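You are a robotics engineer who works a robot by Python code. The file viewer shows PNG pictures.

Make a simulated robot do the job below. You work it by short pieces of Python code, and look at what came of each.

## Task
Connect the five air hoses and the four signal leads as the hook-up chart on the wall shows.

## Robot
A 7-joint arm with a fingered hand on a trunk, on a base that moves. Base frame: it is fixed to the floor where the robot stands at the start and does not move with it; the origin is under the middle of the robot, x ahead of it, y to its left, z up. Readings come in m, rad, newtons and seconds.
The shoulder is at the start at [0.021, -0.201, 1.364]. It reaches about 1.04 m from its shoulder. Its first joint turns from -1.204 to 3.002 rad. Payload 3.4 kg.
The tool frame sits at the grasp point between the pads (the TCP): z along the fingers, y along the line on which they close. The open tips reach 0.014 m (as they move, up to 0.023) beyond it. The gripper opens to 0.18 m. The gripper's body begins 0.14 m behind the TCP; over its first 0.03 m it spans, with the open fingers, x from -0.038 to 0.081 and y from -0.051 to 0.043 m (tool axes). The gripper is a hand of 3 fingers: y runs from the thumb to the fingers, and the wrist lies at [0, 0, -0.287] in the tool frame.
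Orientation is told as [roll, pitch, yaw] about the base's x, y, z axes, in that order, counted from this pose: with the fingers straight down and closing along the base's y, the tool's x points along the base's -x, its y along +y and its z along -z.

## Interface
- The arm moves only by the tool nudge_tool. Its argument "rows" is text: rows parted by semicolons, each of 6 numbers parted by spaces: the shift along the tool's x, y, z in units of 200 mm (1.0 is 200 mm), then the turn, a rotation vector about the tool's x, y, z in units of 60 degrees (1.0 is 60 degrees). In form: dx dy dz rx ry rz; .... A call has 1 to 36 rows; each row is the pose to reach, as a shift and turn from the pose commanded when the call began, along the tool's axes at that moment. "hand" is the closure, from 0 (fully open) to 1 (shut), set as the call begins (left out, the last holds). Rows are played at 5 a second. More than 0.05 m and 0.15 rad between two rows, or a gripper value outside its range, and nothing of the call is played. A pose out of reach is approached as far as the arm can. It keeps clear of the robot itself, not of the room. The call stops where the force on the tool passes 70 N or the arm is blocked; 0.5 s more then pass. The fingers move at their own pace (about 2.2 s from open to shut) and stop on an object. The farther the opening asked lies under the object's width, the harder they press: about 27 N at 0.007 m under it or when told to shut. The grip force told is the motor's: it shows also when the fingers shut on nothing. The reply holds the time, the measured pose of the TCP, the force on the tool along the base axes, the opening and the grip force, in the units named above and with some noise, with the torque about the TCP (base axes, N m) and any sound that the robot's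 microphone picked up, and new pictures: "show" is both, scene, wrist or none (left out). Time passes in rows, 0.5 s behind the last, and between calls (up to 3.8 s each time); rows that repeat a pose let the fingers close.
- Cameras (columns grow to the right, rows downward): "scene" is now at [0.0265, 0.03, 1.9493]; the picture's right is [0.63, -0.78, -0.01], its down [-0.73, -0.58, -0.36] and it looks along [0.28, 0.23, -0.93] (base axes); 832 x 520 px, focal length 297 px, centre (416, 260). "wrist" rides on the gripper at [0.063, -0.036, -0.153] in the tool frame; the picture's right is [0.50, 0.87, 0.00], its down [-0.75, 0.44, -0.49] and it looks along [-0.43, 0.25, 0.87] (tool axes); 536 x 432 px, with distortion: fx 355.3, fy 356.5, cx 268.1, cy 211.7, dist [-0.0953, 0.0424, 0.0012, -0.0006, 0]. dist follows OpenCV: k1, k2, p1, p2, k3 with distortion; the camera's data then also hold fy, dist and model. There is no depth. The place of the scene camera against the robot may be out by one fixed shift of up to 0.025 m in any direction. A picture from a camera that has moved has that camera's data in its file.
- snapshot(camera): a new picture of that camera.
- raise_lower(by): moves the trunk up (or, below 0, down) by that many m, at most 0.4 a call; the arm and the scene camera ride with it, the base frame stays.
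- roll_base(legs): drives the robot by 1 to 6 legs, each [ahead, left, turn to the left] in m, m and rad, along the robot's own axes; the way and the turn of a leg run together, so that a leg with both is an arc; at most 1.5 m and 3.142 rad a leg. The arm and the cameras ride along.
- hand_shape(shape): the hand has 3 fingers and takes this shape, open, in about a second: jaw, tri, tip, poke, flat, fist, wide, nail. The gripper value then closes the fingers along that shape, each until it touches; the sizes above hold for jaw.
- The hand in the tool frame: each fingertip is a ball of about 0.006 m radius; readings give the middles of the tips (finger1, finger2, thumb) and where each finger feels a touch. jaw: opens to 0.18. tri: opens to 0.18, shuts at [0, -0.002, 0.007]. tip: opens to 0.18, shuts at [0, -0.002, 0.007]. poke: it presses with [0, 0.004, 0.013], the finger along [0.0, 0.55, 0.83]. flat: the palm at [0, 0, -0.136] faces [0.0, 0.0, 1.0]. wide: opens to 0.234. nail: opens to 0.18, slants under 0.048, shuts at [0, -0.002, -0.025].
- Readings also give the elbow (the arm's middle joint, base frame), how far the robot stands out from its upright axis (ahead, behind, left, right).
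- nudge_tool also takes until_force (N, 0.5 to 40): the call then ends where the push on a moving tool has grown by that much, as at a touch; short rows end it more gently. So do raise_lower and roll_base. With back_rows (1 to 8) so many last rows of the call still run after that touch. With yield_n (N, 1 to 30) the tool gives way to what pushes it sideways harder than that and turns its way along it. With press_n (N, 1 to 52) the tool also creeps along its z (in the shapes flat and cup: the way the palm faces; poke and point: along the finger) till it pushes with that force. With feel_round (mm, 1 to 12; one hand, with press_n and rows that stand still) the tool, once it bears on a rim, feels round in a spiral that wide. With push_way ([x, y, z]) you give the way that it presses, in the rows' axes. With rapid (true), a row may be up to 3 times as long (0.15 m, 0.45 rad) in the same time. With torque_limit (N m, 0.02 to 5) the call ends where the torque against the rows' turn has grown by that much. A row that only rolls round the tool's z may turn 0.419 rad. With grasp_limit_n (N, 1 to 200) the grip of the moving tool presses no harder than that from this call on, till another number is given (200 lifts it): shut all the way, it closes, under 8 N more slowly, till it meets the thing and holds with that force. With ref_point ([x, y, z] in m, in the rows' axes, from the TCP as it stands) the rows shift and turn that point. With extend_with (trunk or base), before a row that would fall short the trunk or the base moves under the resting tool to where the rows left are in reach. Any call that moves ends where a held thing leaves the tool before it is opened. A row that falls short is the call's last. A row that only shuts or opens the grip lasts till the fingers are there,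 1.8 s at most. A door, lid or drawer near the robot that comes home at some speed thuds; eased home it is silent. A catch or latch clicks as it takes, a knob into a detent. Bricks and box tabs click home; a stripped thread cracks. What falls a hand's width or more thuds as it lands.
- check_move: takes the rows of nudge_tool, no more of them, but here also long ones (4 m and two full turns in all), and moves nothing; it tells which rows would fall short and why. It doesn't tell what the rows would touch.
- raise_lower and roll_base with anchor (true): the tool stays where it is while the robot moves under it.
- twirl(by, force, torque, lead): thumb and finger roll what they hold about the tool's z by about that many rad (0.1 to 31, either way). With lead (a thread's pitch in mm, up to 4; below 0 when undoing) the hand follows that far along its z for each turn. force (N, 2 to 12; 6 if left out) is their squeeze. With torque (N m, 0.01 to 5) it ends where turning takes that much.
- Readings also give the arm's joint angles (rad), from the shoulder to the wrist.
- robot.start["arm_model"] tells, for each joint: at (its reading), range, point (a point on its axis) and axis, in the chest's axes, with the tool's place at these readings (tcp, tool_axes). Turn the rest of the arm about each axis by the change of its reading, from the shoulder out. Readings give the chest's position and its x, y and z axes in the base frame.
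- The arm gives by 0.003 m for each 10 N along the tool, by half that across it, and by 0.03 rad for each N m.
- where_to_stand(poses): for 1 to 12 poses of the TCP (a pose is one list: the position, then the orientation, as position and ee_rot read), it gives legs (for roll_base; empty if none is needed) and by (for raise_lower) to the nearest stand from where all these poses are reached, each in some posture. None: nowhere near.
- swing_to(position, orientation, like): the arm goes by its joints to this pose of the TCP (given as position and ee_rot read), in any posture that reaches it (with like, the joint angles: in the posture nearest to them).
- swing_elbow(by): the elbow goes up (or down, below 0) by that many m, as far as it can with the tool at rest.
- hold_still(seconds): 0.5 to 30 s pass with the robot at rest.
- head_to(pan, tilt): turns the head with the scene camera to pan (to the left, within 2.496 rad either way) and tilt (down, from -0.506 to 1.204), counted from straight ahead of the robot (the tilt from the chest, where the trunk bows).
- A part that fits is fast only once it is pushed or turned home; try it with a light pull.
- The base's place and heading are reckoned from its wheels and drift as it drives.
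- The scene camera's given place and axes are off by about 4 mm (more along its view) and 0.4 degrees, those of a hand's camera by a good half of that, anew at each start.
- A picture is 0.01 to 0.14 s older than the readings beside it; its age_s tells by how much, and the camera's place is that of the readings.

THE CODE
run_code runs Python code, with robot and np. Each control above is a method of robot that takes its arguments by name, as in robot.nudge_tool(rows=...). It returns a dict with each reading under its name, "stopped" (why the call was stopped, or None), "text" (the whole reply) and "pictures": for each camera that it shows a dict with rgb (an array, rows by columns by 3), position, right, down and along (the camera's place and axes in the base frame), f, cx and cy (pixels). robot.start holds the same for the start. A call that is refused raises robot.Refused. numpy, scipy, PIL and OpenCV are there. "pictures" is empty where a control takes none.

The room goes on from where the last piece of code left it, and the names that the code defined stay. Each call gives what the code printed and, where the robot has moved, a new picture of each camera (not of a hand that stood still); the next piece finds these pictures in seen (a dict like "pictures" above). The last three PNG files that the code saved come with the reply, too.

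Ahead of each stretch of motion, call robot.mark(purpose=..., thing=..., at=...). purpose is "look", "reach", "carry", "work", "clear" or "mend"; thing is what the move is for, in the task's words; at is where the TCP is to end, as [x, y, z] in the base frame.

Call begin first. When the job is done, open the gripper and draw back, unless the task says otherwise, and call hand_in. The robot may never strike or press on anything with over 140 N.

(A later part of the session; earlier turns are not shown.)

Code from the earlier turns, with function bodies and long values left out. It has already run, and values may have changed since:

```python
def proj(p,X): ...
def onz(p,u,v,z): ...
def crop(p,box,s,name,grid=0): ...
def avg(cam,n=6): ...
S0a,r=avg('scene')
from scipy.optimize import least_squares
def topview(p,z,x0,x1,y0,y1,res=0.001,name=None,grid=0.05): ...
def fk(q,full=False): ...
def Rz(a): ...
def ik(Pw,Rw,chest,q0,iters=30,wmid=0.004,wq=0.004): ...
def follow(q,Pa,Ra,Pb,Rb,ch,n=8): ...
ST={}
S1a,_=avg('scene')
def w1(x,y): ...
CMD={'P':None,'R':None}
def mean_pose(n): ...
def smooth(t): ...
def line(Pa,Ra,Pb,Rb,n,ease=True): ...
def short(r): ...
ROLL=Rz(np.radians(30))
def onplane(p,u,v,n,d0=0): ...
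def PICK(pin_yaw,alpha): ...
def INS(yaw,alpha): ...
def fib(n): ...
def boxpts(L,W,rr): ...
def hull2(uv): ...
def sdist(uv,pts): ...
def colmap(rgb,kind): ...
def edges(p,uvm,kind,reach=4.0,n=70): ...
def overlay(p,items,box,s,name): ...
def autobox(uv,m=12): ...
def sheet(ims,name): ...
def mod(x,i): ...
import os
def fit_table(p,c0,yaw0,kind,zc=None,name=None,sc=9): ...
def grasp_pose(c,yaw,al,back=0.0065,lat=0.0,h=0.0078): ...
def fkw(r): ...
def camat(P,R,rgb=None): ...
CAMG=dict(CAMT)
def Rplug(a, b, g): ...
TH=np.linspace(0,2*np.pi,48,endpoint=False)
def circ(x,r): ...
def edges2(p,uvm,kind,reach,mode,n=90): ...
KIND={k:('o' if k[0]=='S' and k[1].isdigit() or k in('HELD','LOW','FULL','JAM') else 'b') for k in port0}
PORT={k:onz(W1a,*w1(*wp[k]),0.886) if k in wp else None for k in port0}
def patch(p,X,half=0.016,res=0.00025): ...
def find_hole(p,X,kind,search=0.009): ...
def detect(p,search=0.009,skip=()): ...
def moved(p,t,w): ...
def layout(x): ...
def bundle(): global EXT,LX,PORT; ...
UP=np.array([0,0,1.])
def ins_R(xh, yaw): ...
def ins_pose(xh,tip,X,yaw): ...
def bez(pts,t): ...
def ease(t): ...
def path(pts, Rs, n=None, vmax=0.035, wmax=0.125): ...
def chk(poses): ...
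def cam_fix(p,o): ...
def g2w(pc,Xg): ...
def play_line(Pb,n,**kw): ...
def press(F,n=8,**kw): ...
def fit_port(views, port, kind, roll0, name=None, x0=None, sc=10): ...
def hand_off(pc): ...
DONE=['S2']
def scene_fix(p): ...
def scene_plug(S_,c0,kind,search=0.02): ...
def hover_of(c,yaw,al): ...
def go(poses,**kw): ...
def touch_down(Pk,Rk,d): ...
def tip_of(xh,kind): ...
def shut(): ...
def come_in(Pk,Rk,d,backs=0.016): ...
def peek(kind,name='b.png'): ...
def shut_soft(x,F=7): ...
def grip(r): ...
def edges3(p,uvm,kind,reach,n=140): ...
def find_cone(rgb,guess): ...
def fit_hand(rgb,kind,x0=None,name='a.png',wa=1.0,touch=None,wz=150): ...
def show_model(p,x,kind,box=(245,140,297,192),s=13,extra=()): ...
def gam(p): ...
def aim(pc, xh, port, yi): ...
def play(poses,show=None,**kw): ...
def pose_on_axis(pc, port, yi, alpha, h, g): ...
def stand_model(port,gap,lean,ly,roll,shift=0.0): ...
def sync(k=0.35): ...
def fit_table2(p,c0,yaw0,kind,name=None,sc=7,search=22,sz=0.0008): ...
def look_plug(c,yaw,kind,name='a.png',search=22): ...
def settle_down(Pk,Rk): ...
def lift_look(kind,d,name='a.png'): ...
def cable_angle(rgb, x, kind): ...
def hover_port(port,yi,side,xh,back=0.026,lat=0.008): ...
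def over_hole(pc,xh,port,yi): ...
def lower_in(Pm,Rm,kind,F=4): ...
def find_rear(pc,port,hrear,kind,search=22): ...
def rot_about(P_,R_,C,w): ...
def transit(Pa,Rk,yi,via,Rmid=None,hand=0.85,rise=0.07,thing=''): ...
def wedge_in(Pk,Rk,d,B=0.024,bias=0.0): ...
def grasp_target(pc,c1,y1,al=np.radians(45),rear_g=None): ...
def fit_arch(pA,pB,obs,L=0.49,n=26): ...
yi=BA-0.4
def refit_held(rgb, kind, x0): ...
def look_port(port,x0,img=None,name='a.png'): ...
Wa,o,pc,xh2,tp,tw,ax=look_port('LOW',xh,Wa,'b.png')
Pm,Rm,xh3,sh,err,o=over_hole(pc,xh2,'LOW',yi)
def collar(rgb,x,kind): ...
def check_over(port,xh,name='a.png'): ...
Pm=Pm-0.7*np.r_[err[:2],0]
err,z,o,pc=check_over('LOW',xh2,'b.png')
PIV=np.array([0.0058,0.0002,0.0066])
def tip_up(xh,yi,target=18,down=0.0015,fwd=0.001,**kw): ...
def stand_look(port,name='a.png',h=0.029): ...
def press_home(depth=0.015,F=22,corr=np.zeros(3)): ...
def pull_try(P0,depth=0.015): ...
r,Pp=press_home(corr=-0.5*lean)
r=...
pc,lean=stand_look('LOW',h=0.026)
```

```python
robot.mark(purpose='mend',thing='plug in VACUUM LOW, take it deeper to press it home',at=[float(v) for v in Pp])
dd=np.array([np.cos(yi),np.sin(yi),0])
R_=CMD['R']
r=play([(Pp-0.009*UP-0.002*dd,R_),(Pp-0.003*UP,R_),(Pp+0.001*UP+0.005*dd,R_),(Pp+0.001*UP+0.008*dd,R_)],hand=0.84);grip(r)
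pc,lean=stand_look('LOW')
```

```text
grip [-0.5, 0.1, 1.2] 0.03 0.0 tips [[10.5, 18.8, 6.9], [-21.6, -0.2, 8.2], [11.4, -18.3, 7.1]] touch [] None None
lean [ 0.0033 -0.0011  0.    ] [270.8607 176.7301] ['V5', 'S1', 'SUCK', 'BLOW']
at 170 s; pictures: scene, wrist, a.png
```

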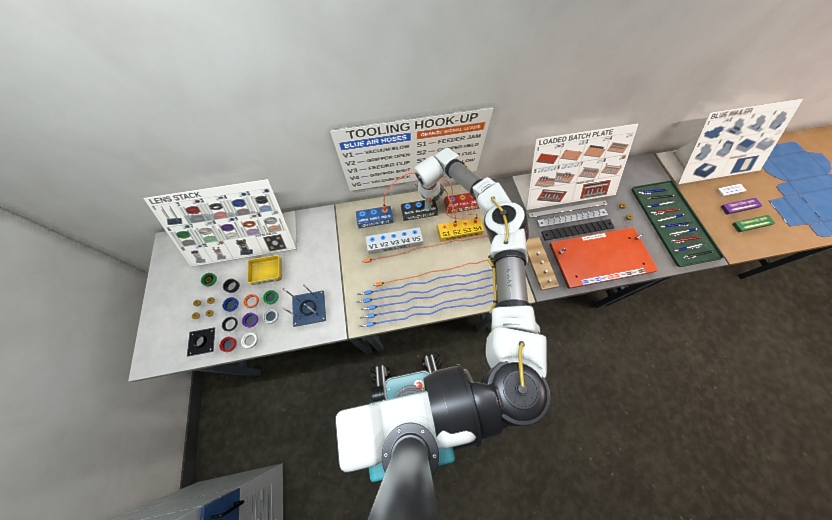

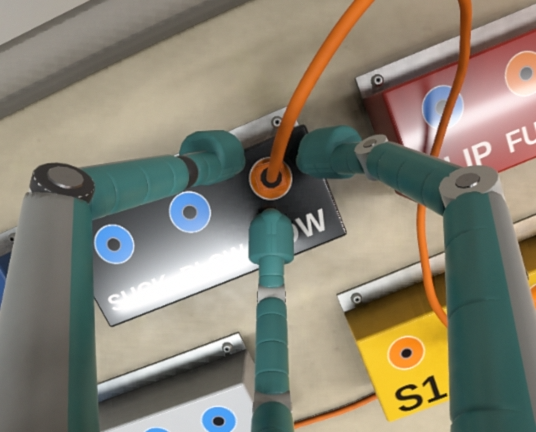

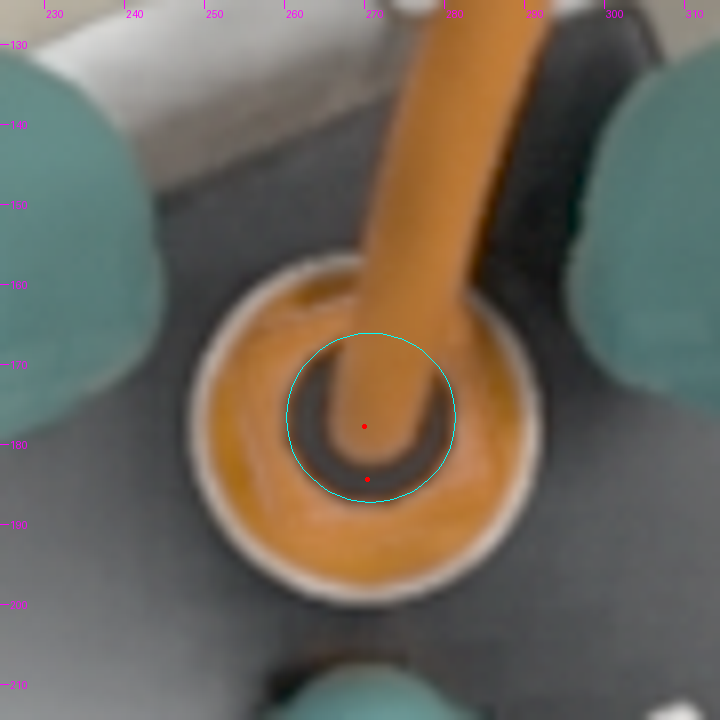

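```python
def regrip_press(pc,port,lean,cpx=None,roll=0.0,h=0.0205,hr=0.029,depth=0.015):
    Pv,Gv=hand_off(pc);R_=CMD['R']@Rz(roll);G=R_@ROLL.T
    Pu=PORT[port]+h*UP-G@np.array([0.0003,0.0012,0.007])+(CMD['P']-Pv)
    Pl=Pu+lean*(h+0.003)/(hr+0.003)
    print('to grip',Pl-CMD['P'],'upright',Pu-Pl)
    if np.linalg.norm(Pl-CMD['P'])>0.0012 or roll: play(line(CMD['P'],CMD['R'],Pl,R_,2 if abs(roll)>0.14 or np.linalg.norm(Pl-CMD['P'])>0.005 else 1,False))
    Pu=Pu-0.0015*G[:,0]*[1,1,0]
    r=play([(Pl,R_)]*2+[(Pl+(Pu-Pl)*s,R_) for s in (0.5,1.0)],hand=1.0,grasp_limit_n=200);grip(r)
    r=play([(Pu-depth*s*UP,R_) for s in (0.25,0.55,0.8,1.0)]);grip(r);print('sunk',ST['P']-Pu)
    return r,Pu
robot.mark(purpose='work',thing='third signal lead, press the plug home in VACUUM LOW',at=[float(v) for v in CMD['P']-0.007*UP])
r,Pp=regrip_press(pc,'LOW',lean,roll=np.radians(-12))
if r.get('heard')=='snap' and not r['stopped'] and r['gripper_force']>15: r=pull_try(Pp)
pc,lean=stand_look('LOW',h=0.026)
```

```text
to grip [ 0.0016 -0.0005  0.0048] upright [-0.0025  0.0008  0.    ]
grip [-1.0, -0.6, -0.2] 0.0135 19.2 tips [[2.6, 11.8, 7.2], [-5.9, -0.3, 4.1], [5.1, -8.8, 5.3]] touch [[2.5, 8.7, 5.8], [-1.6, 0.4, 5.5], [4.8, -4.9, 5.4]] None None
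grip [-1.0, -0.7, 0.8] 0.0 0.1 tips [[1.4, 7.6, 9.6], [1.8, -1.9, 6.6], [5.2, -8.4, 9.4]] touch [] stopped in row 1: the held thing left the tool; the commanded pose is now the measured one None
sunk [ 0.001  -0.0004  0.0015]
lean [0.0076 0.0013 0.    ] [268. 162.] ['S1', 'S3']
at 176 s; pictures: scene, wrist, a.png
```

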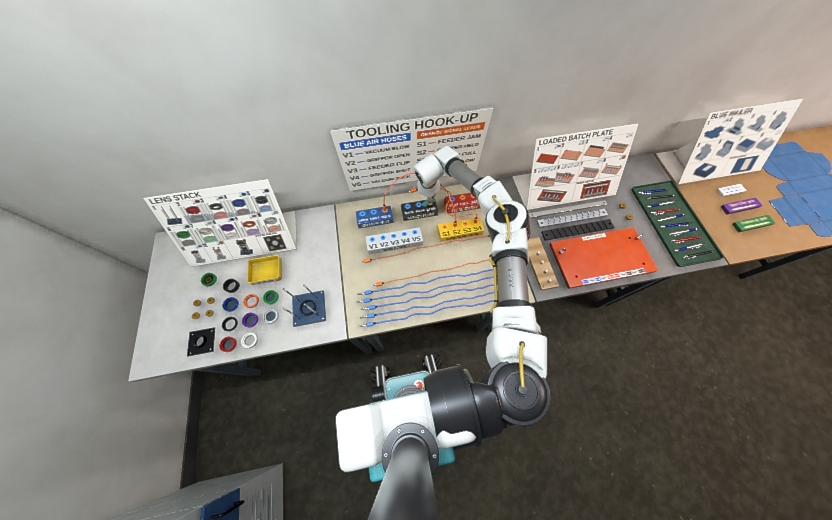

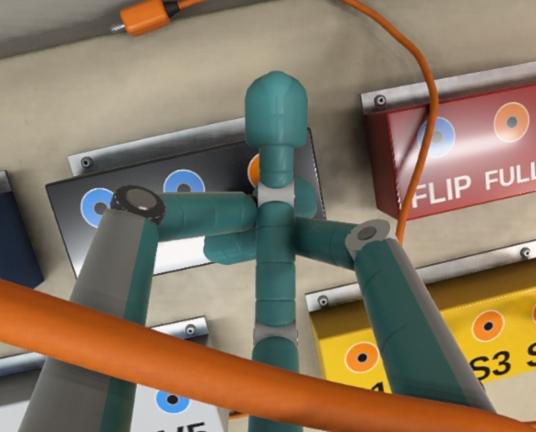

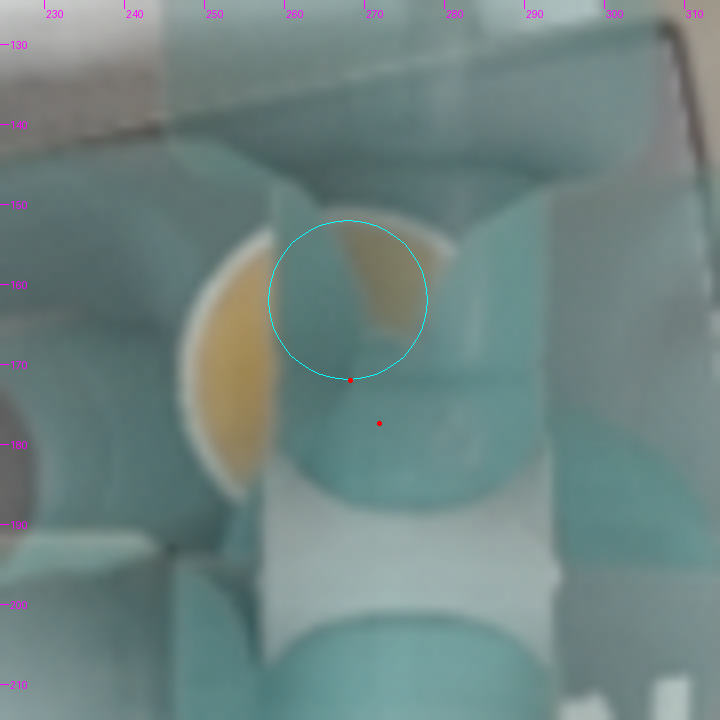

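```python
Wx,_=avg('wrist',3);o=detect(Wx,skip=DONE);pcx,xx,ee=cam_fix(Wx,o);print(list(o),xx)
print(onz(pcx,145,18,0.857),onz(pcx,112,30,0.857),onz(pcx,180,6,0.857))
for u in (0,50,100): print('wall foot',onz(pcx,u,{0:60,50:47,100:35}[u],0.85))
crop(Wx,(0,0,300,150),4,'a.png',10)
P0=CMD['P'].copy();R_=CMD['R']
robot.mark(purpose='mend',thing='plug of the third signal lead, fallen behind the VACUUM block',at=[float(v) for v in P0+0.03*UP])
r=play([(P0+h*UP,R_) for h in (0.004,0.012,0.022,0.03)],hand=0.84,grasp_limit_n=7);print(short(r));sync()
Wy,_=avg('wrist',3);Sc,_=avg('scene',4);crop(Sc,(350,140,520,290),7,'b.png',10)
```

```text
['S1', 'S3'] [-0.0008  0.0007 -0.0002  0.0017  0.0008 -0.0004]
[0.9399 0.2321 0.857 ] [0.9349 0.2529 0.857 ] [0.945  0.2103 0.857 ]
wall foot [0.9259 0.328  0.85  ]
wall foot [0.9307 0.2954 0.85  ]
wall foot [0.9348 0.2631 0.85  ]
time: 181.7
position: [0.8398, 0.1674, 0.9526]
ee_rot: [-0.102, 0.301, 2.529]
force: [-0.5, -0.5, -1.7]
torque: [0.03, -0.08, 0.0]
width: 0.0299
gripper_force: 0.0
fingertips: [[0.0185, 0.0094, 0.0066], [-0.0184, 0.0105, 0.0069], [0.0005, -0.0212, 0.0069]]
joint angles: [1.548, 0.442, -1.937, 0.803, -1.567, 1.059, -0.422]
joints allow a turn about the tool's z of: [3.316, -2.443]
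at 182 s; pictures: scene, wrist, a.png, b.png
```

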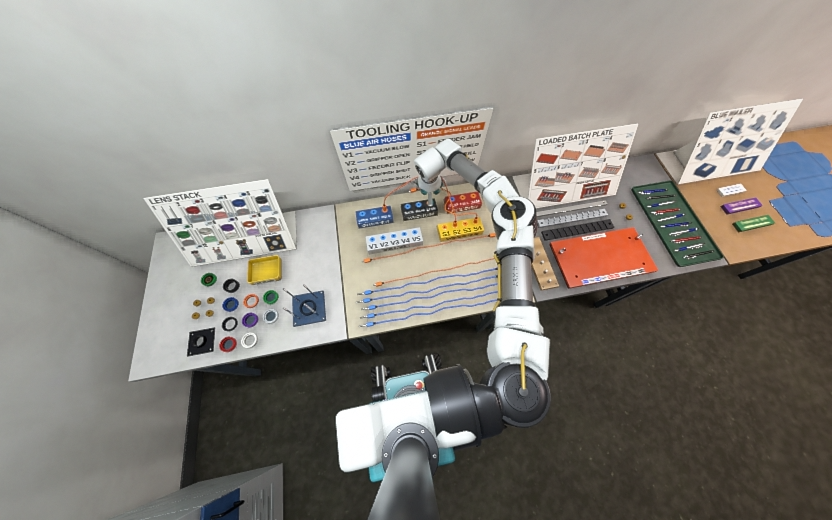

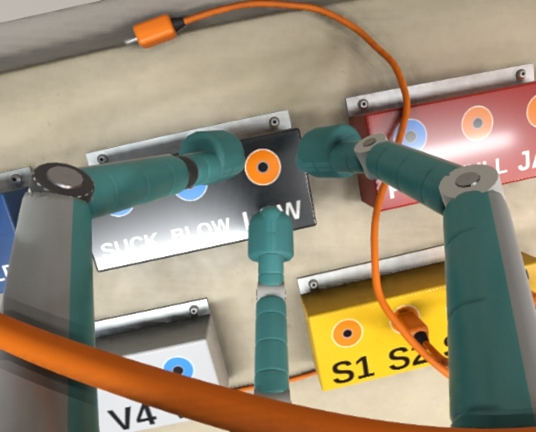

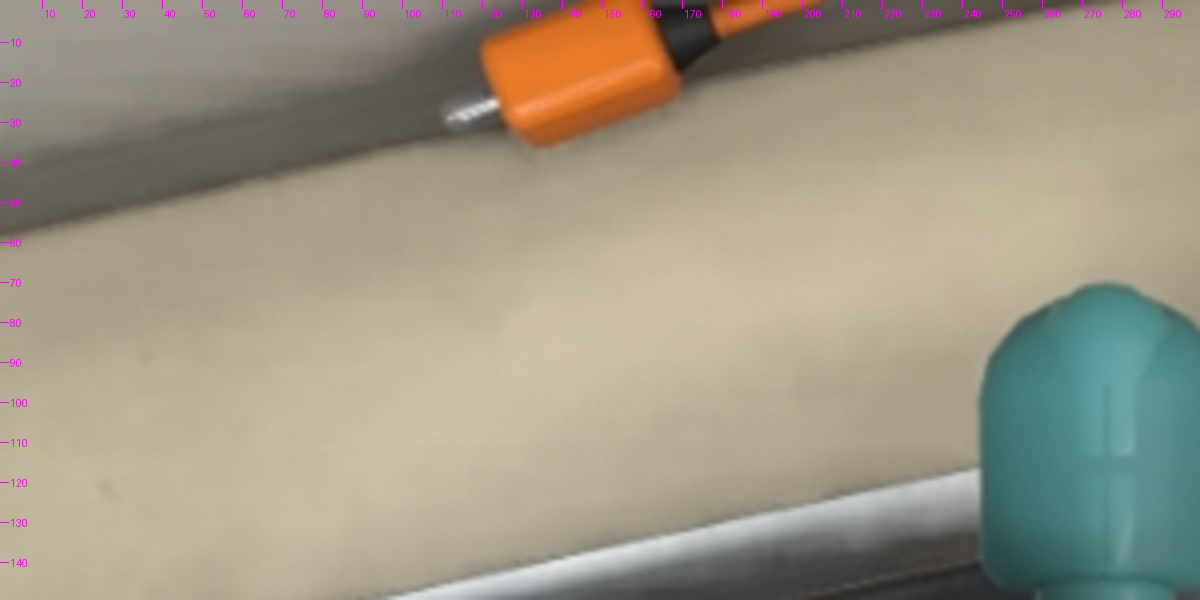

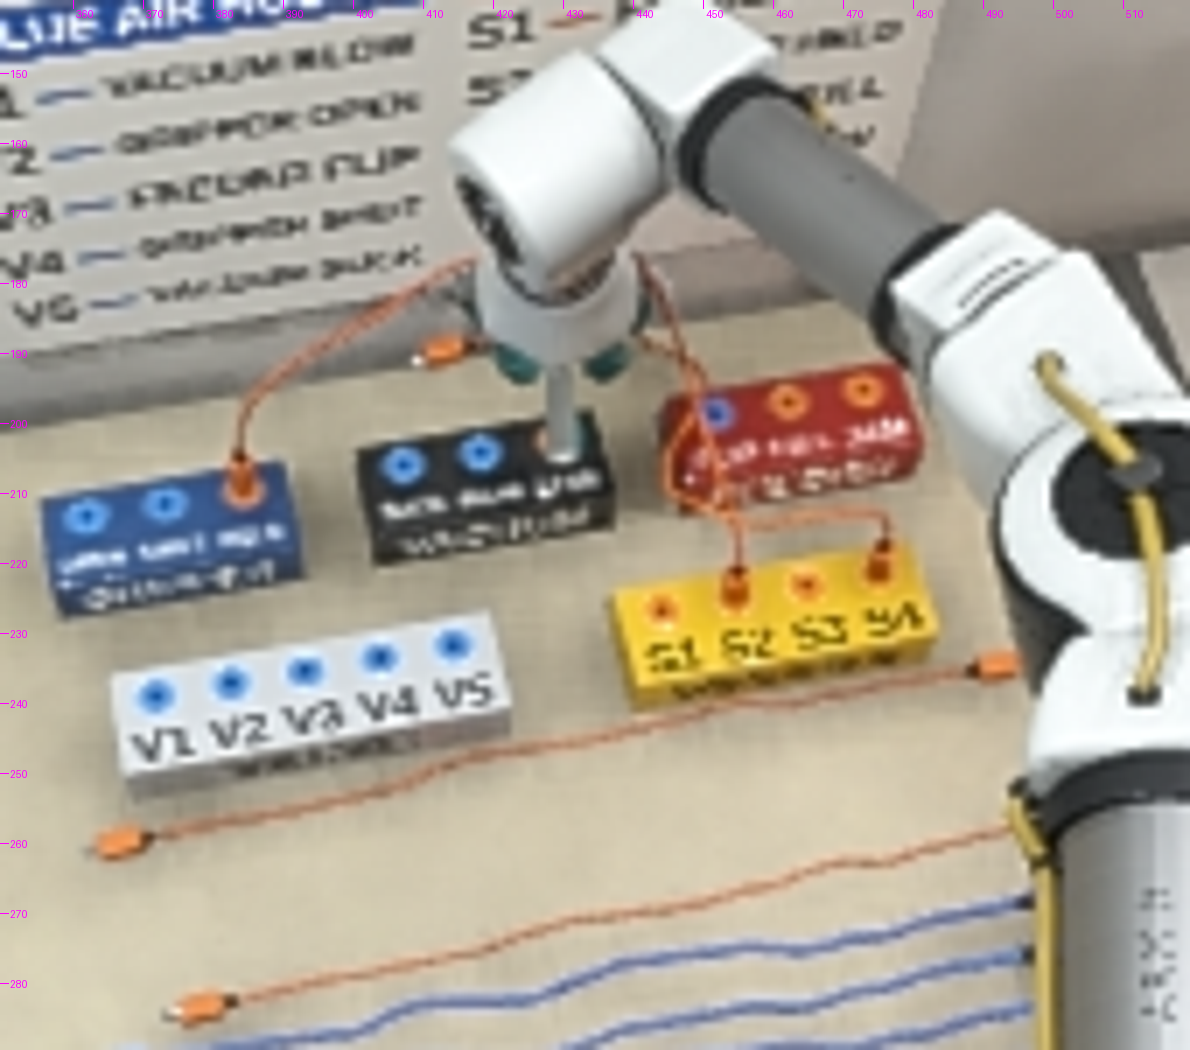

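```python
import inspect
Sx,rs=avg('scene',4);Wx,_=avg('wrist',3)
print(rs['text'])
crop(gam(Sx),(0,0,832,520),1.8,'a.png',50)
crop(gam(Wx),(0,0,536,432),2.5,'b.png',50)
S_=scene_fix(Sx);print(S_.get('n'),S_.get('fix'))
topview(gam(S_),0.857,0.3,1.1,-0.25,0.6,0.0007,'c.png')
```

```text
taken
12 [-0.007  -0.0022  0.0008 -0.0013  0.0006 -0.0006]
at 182 s; pictures: a.png, b.png, c.png
```

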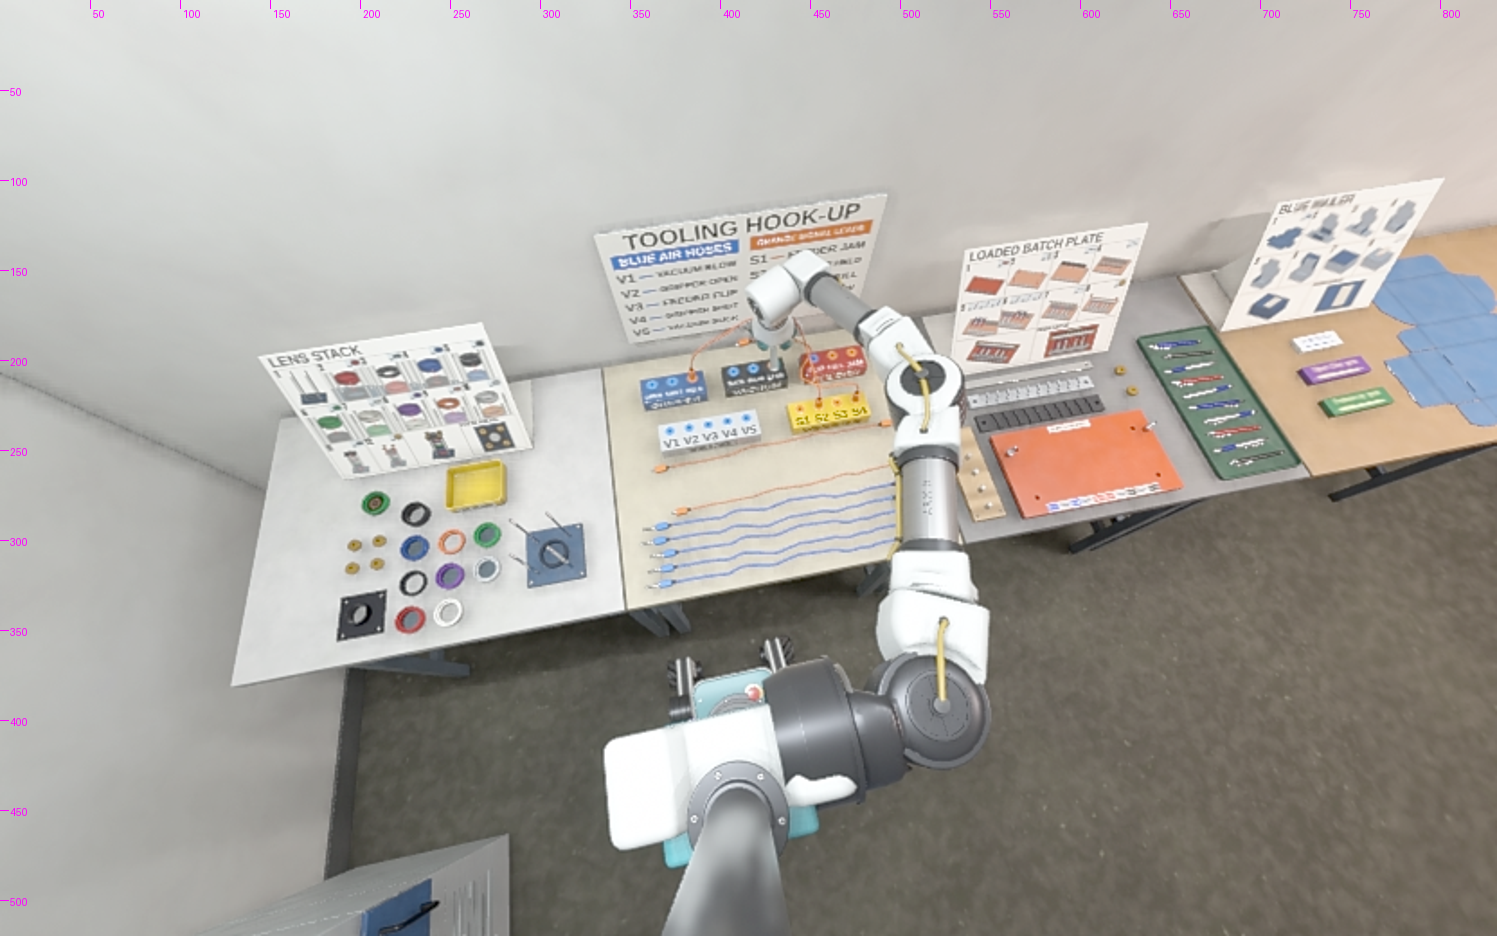

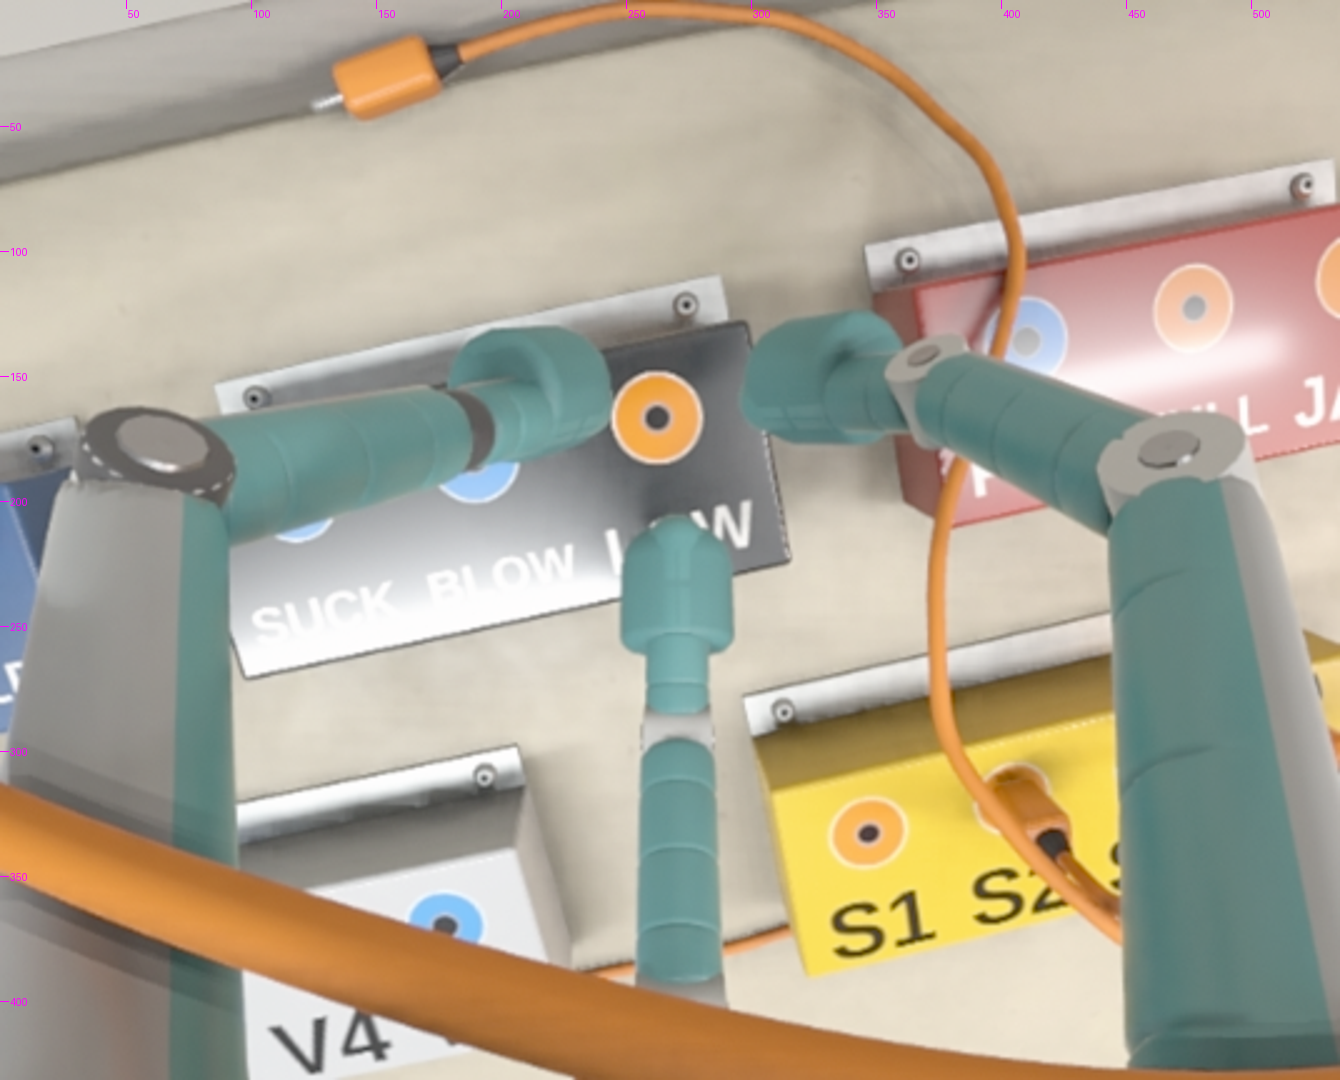

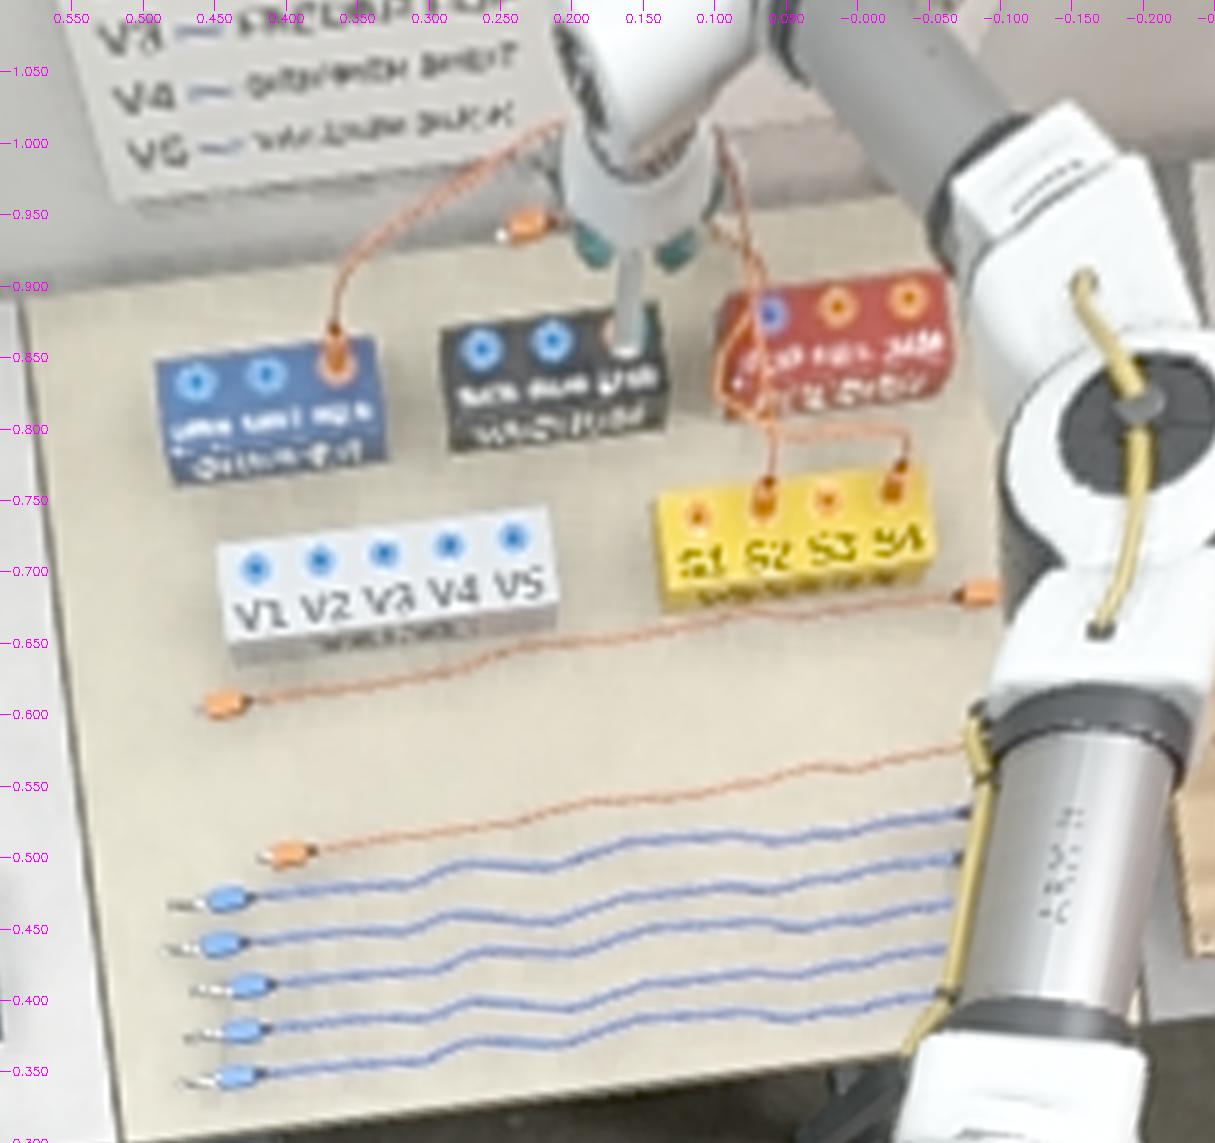

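```python
print(ST['r']['text'])
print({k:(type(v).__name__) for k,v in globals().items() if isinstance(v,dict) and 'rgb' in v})
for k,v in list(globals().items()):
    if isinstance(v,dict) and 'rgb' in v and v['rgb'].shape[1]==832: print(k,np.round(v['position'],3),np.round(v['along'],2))
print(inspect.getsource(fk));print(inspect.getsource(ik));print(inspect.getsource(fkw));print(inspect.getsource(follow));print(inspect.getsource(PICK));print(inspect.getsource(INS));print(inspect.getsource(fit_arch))
crop(gam(Sx),(320,140,520,260),7,'a.png',10)
```

```text
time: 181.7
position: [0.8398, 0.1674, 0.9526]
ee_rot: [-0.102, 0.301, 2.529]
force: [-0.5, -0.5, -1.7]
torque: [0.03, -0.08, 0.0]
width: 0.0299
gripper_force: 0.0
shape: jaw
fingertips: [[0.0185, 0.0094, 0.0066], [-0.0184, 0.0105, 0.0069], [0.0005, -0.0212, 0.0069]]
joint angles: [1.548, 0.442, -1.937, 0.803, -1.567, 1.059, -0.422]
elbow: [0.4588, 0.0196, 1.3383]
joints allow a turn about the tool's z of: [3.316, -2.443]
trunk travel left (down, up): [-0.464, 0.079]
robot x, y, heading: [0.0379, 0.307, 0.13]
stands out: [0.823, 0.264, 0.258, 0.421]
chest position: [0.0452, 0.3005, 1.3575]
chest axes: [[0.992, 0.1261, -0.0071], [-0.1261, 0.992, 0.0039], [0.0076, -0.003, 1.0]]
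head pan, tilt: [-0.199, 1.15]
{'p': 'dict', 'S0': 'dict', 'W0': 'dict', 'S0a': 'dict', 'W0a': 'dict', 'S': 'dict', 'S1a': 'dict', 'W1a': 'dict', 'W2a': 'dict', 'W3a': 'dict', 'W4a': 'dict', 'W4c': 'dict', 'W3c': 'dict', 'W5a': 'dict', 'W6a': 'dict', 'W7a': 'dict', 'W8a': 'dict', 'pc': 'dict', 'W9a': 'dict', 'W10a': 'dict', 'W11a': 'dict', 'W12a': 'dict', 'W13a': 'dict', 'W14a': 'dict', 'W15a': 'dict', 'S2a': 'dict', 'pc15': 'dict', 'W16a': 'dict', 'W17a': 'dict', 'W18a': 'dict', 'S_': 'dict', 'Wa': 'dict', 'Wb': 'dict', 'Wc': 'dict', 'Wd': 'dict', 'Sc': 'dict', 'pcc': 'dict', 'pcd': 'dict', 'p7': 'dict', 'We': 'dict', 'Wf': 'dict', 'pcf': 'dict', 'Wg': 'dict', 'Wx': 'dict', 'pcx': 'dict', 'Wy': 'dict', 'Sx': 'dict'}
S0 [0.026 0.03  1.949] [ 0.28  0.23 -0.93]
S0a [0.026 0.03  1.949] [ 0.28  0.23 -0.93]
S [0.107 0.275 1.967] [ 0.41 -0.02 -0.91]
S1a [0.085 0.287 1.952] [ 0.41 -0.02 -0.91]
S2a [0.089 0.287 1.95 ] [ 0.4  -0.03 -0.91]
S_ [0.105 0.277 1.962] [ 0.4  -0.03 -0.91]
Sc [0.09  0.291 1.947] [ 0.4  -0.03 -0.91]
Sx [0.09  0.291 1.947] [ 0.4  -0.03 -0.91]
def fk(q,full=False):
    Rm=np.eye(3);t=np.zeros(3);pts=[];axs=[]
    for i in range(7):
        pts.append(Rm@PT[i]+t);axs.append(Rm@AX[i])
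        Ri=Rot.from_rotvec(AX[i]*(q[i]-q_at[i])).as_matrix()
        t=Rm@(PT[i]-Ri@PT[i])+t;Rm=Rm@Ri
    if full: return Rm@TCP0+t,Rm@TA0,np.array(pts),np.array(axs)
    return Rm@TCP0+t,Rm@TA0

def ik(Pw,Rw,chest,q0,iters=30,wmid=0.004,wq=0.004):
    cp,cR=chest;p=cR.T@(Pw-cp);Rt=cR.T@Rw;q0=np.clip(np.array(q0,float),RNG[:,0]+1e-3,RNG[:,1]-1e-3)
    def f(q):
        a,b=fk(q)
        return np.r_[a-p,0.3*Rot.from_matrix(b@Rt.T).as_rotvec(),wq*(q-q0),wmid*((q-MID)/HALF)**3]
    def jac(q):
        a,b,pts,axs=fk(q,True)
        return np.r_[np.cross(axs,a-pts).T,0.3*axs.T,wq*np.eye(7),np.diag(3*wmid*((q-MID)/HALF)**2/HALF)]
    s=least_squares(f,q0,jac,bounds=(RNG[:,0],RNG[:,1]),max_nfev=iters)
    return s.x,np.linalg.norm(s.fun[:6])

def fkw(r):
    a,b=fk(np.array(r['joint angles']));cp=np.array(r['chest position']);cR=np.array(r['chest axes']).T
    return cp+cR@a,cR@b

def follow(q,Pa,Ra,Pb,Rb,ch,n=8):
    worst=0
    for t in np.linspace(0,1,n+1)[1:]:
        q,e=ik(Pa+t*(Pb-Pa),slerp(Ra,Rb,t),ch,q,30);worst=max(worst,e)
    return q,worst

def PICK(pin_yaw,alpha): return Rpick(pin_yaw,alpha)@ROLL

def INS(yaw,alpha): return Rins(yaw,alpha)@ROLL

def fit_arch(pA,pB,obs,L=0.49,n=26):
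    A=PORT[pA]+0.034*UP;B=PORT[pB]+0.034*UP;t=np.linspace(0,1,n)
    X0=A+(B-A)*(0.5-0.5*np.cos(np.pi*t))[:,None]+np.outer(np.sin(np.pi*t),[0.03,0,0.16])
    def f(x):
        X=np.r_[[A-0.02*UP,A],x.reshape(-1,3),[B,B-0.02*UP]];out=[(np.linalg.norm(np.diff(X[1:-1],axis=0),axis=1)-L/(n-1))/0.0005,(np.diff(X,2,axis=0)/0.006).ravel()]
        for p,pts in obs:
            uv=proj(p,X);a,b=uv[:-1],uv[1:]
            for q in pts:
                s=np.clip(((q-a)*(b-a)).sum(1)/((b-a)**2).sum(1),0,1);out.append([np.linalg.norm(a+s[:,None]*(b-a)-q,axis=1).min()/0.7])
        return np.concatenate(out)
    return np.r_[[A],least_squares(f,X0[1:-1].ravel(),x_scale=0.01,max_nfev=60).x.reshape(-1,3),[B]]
at 182 s; pictures: a.png
```

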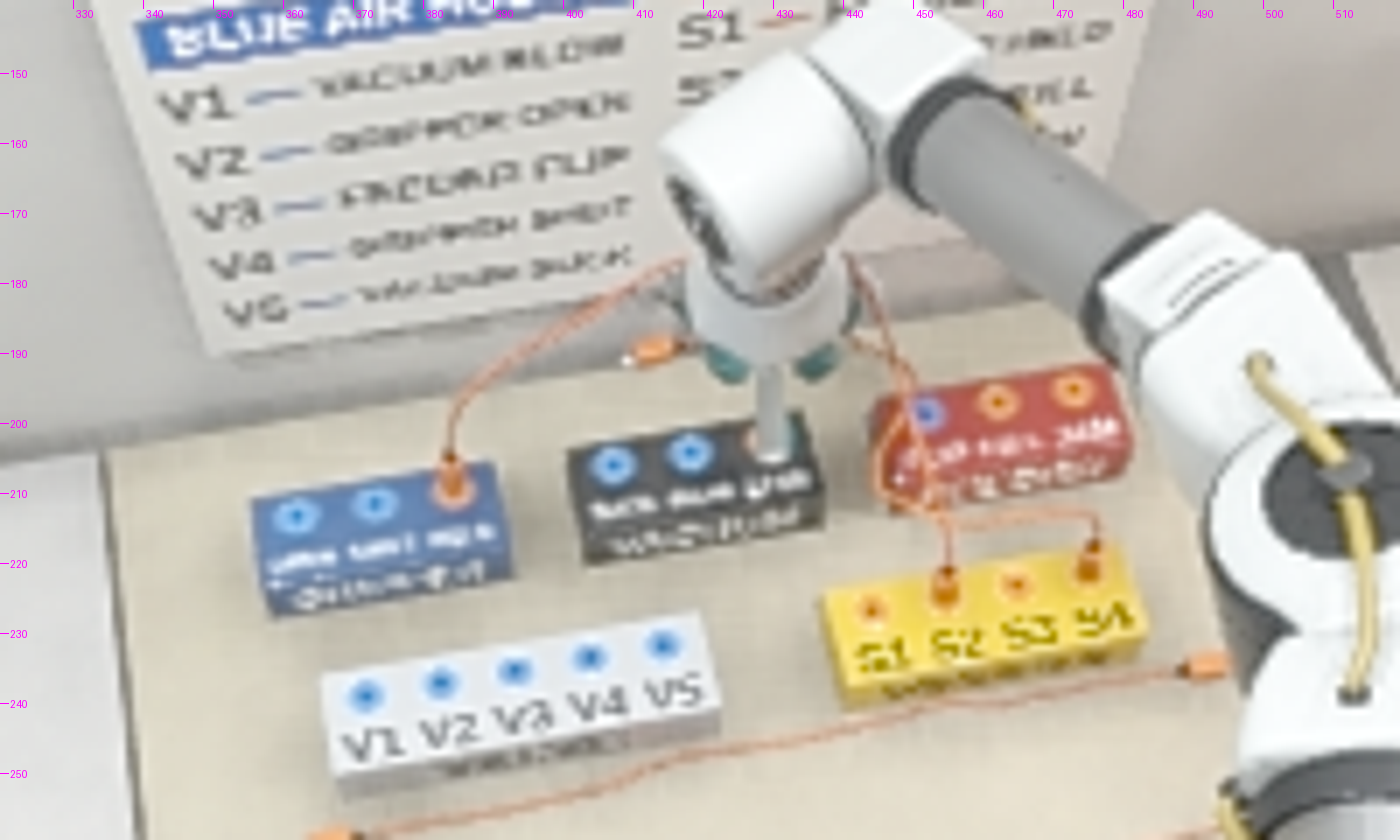

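```python
crop(gam(S0a),(330,0,680,260),4,'a.png',10)
crop(gam(S1a),(310,90,510,220),7,'b.png',10)
crop(gam(Wx),(0,0,420,130),3.4,'c.png',10)
```

```text
at 182 s; pictures: a.png, b.png, c.png
```

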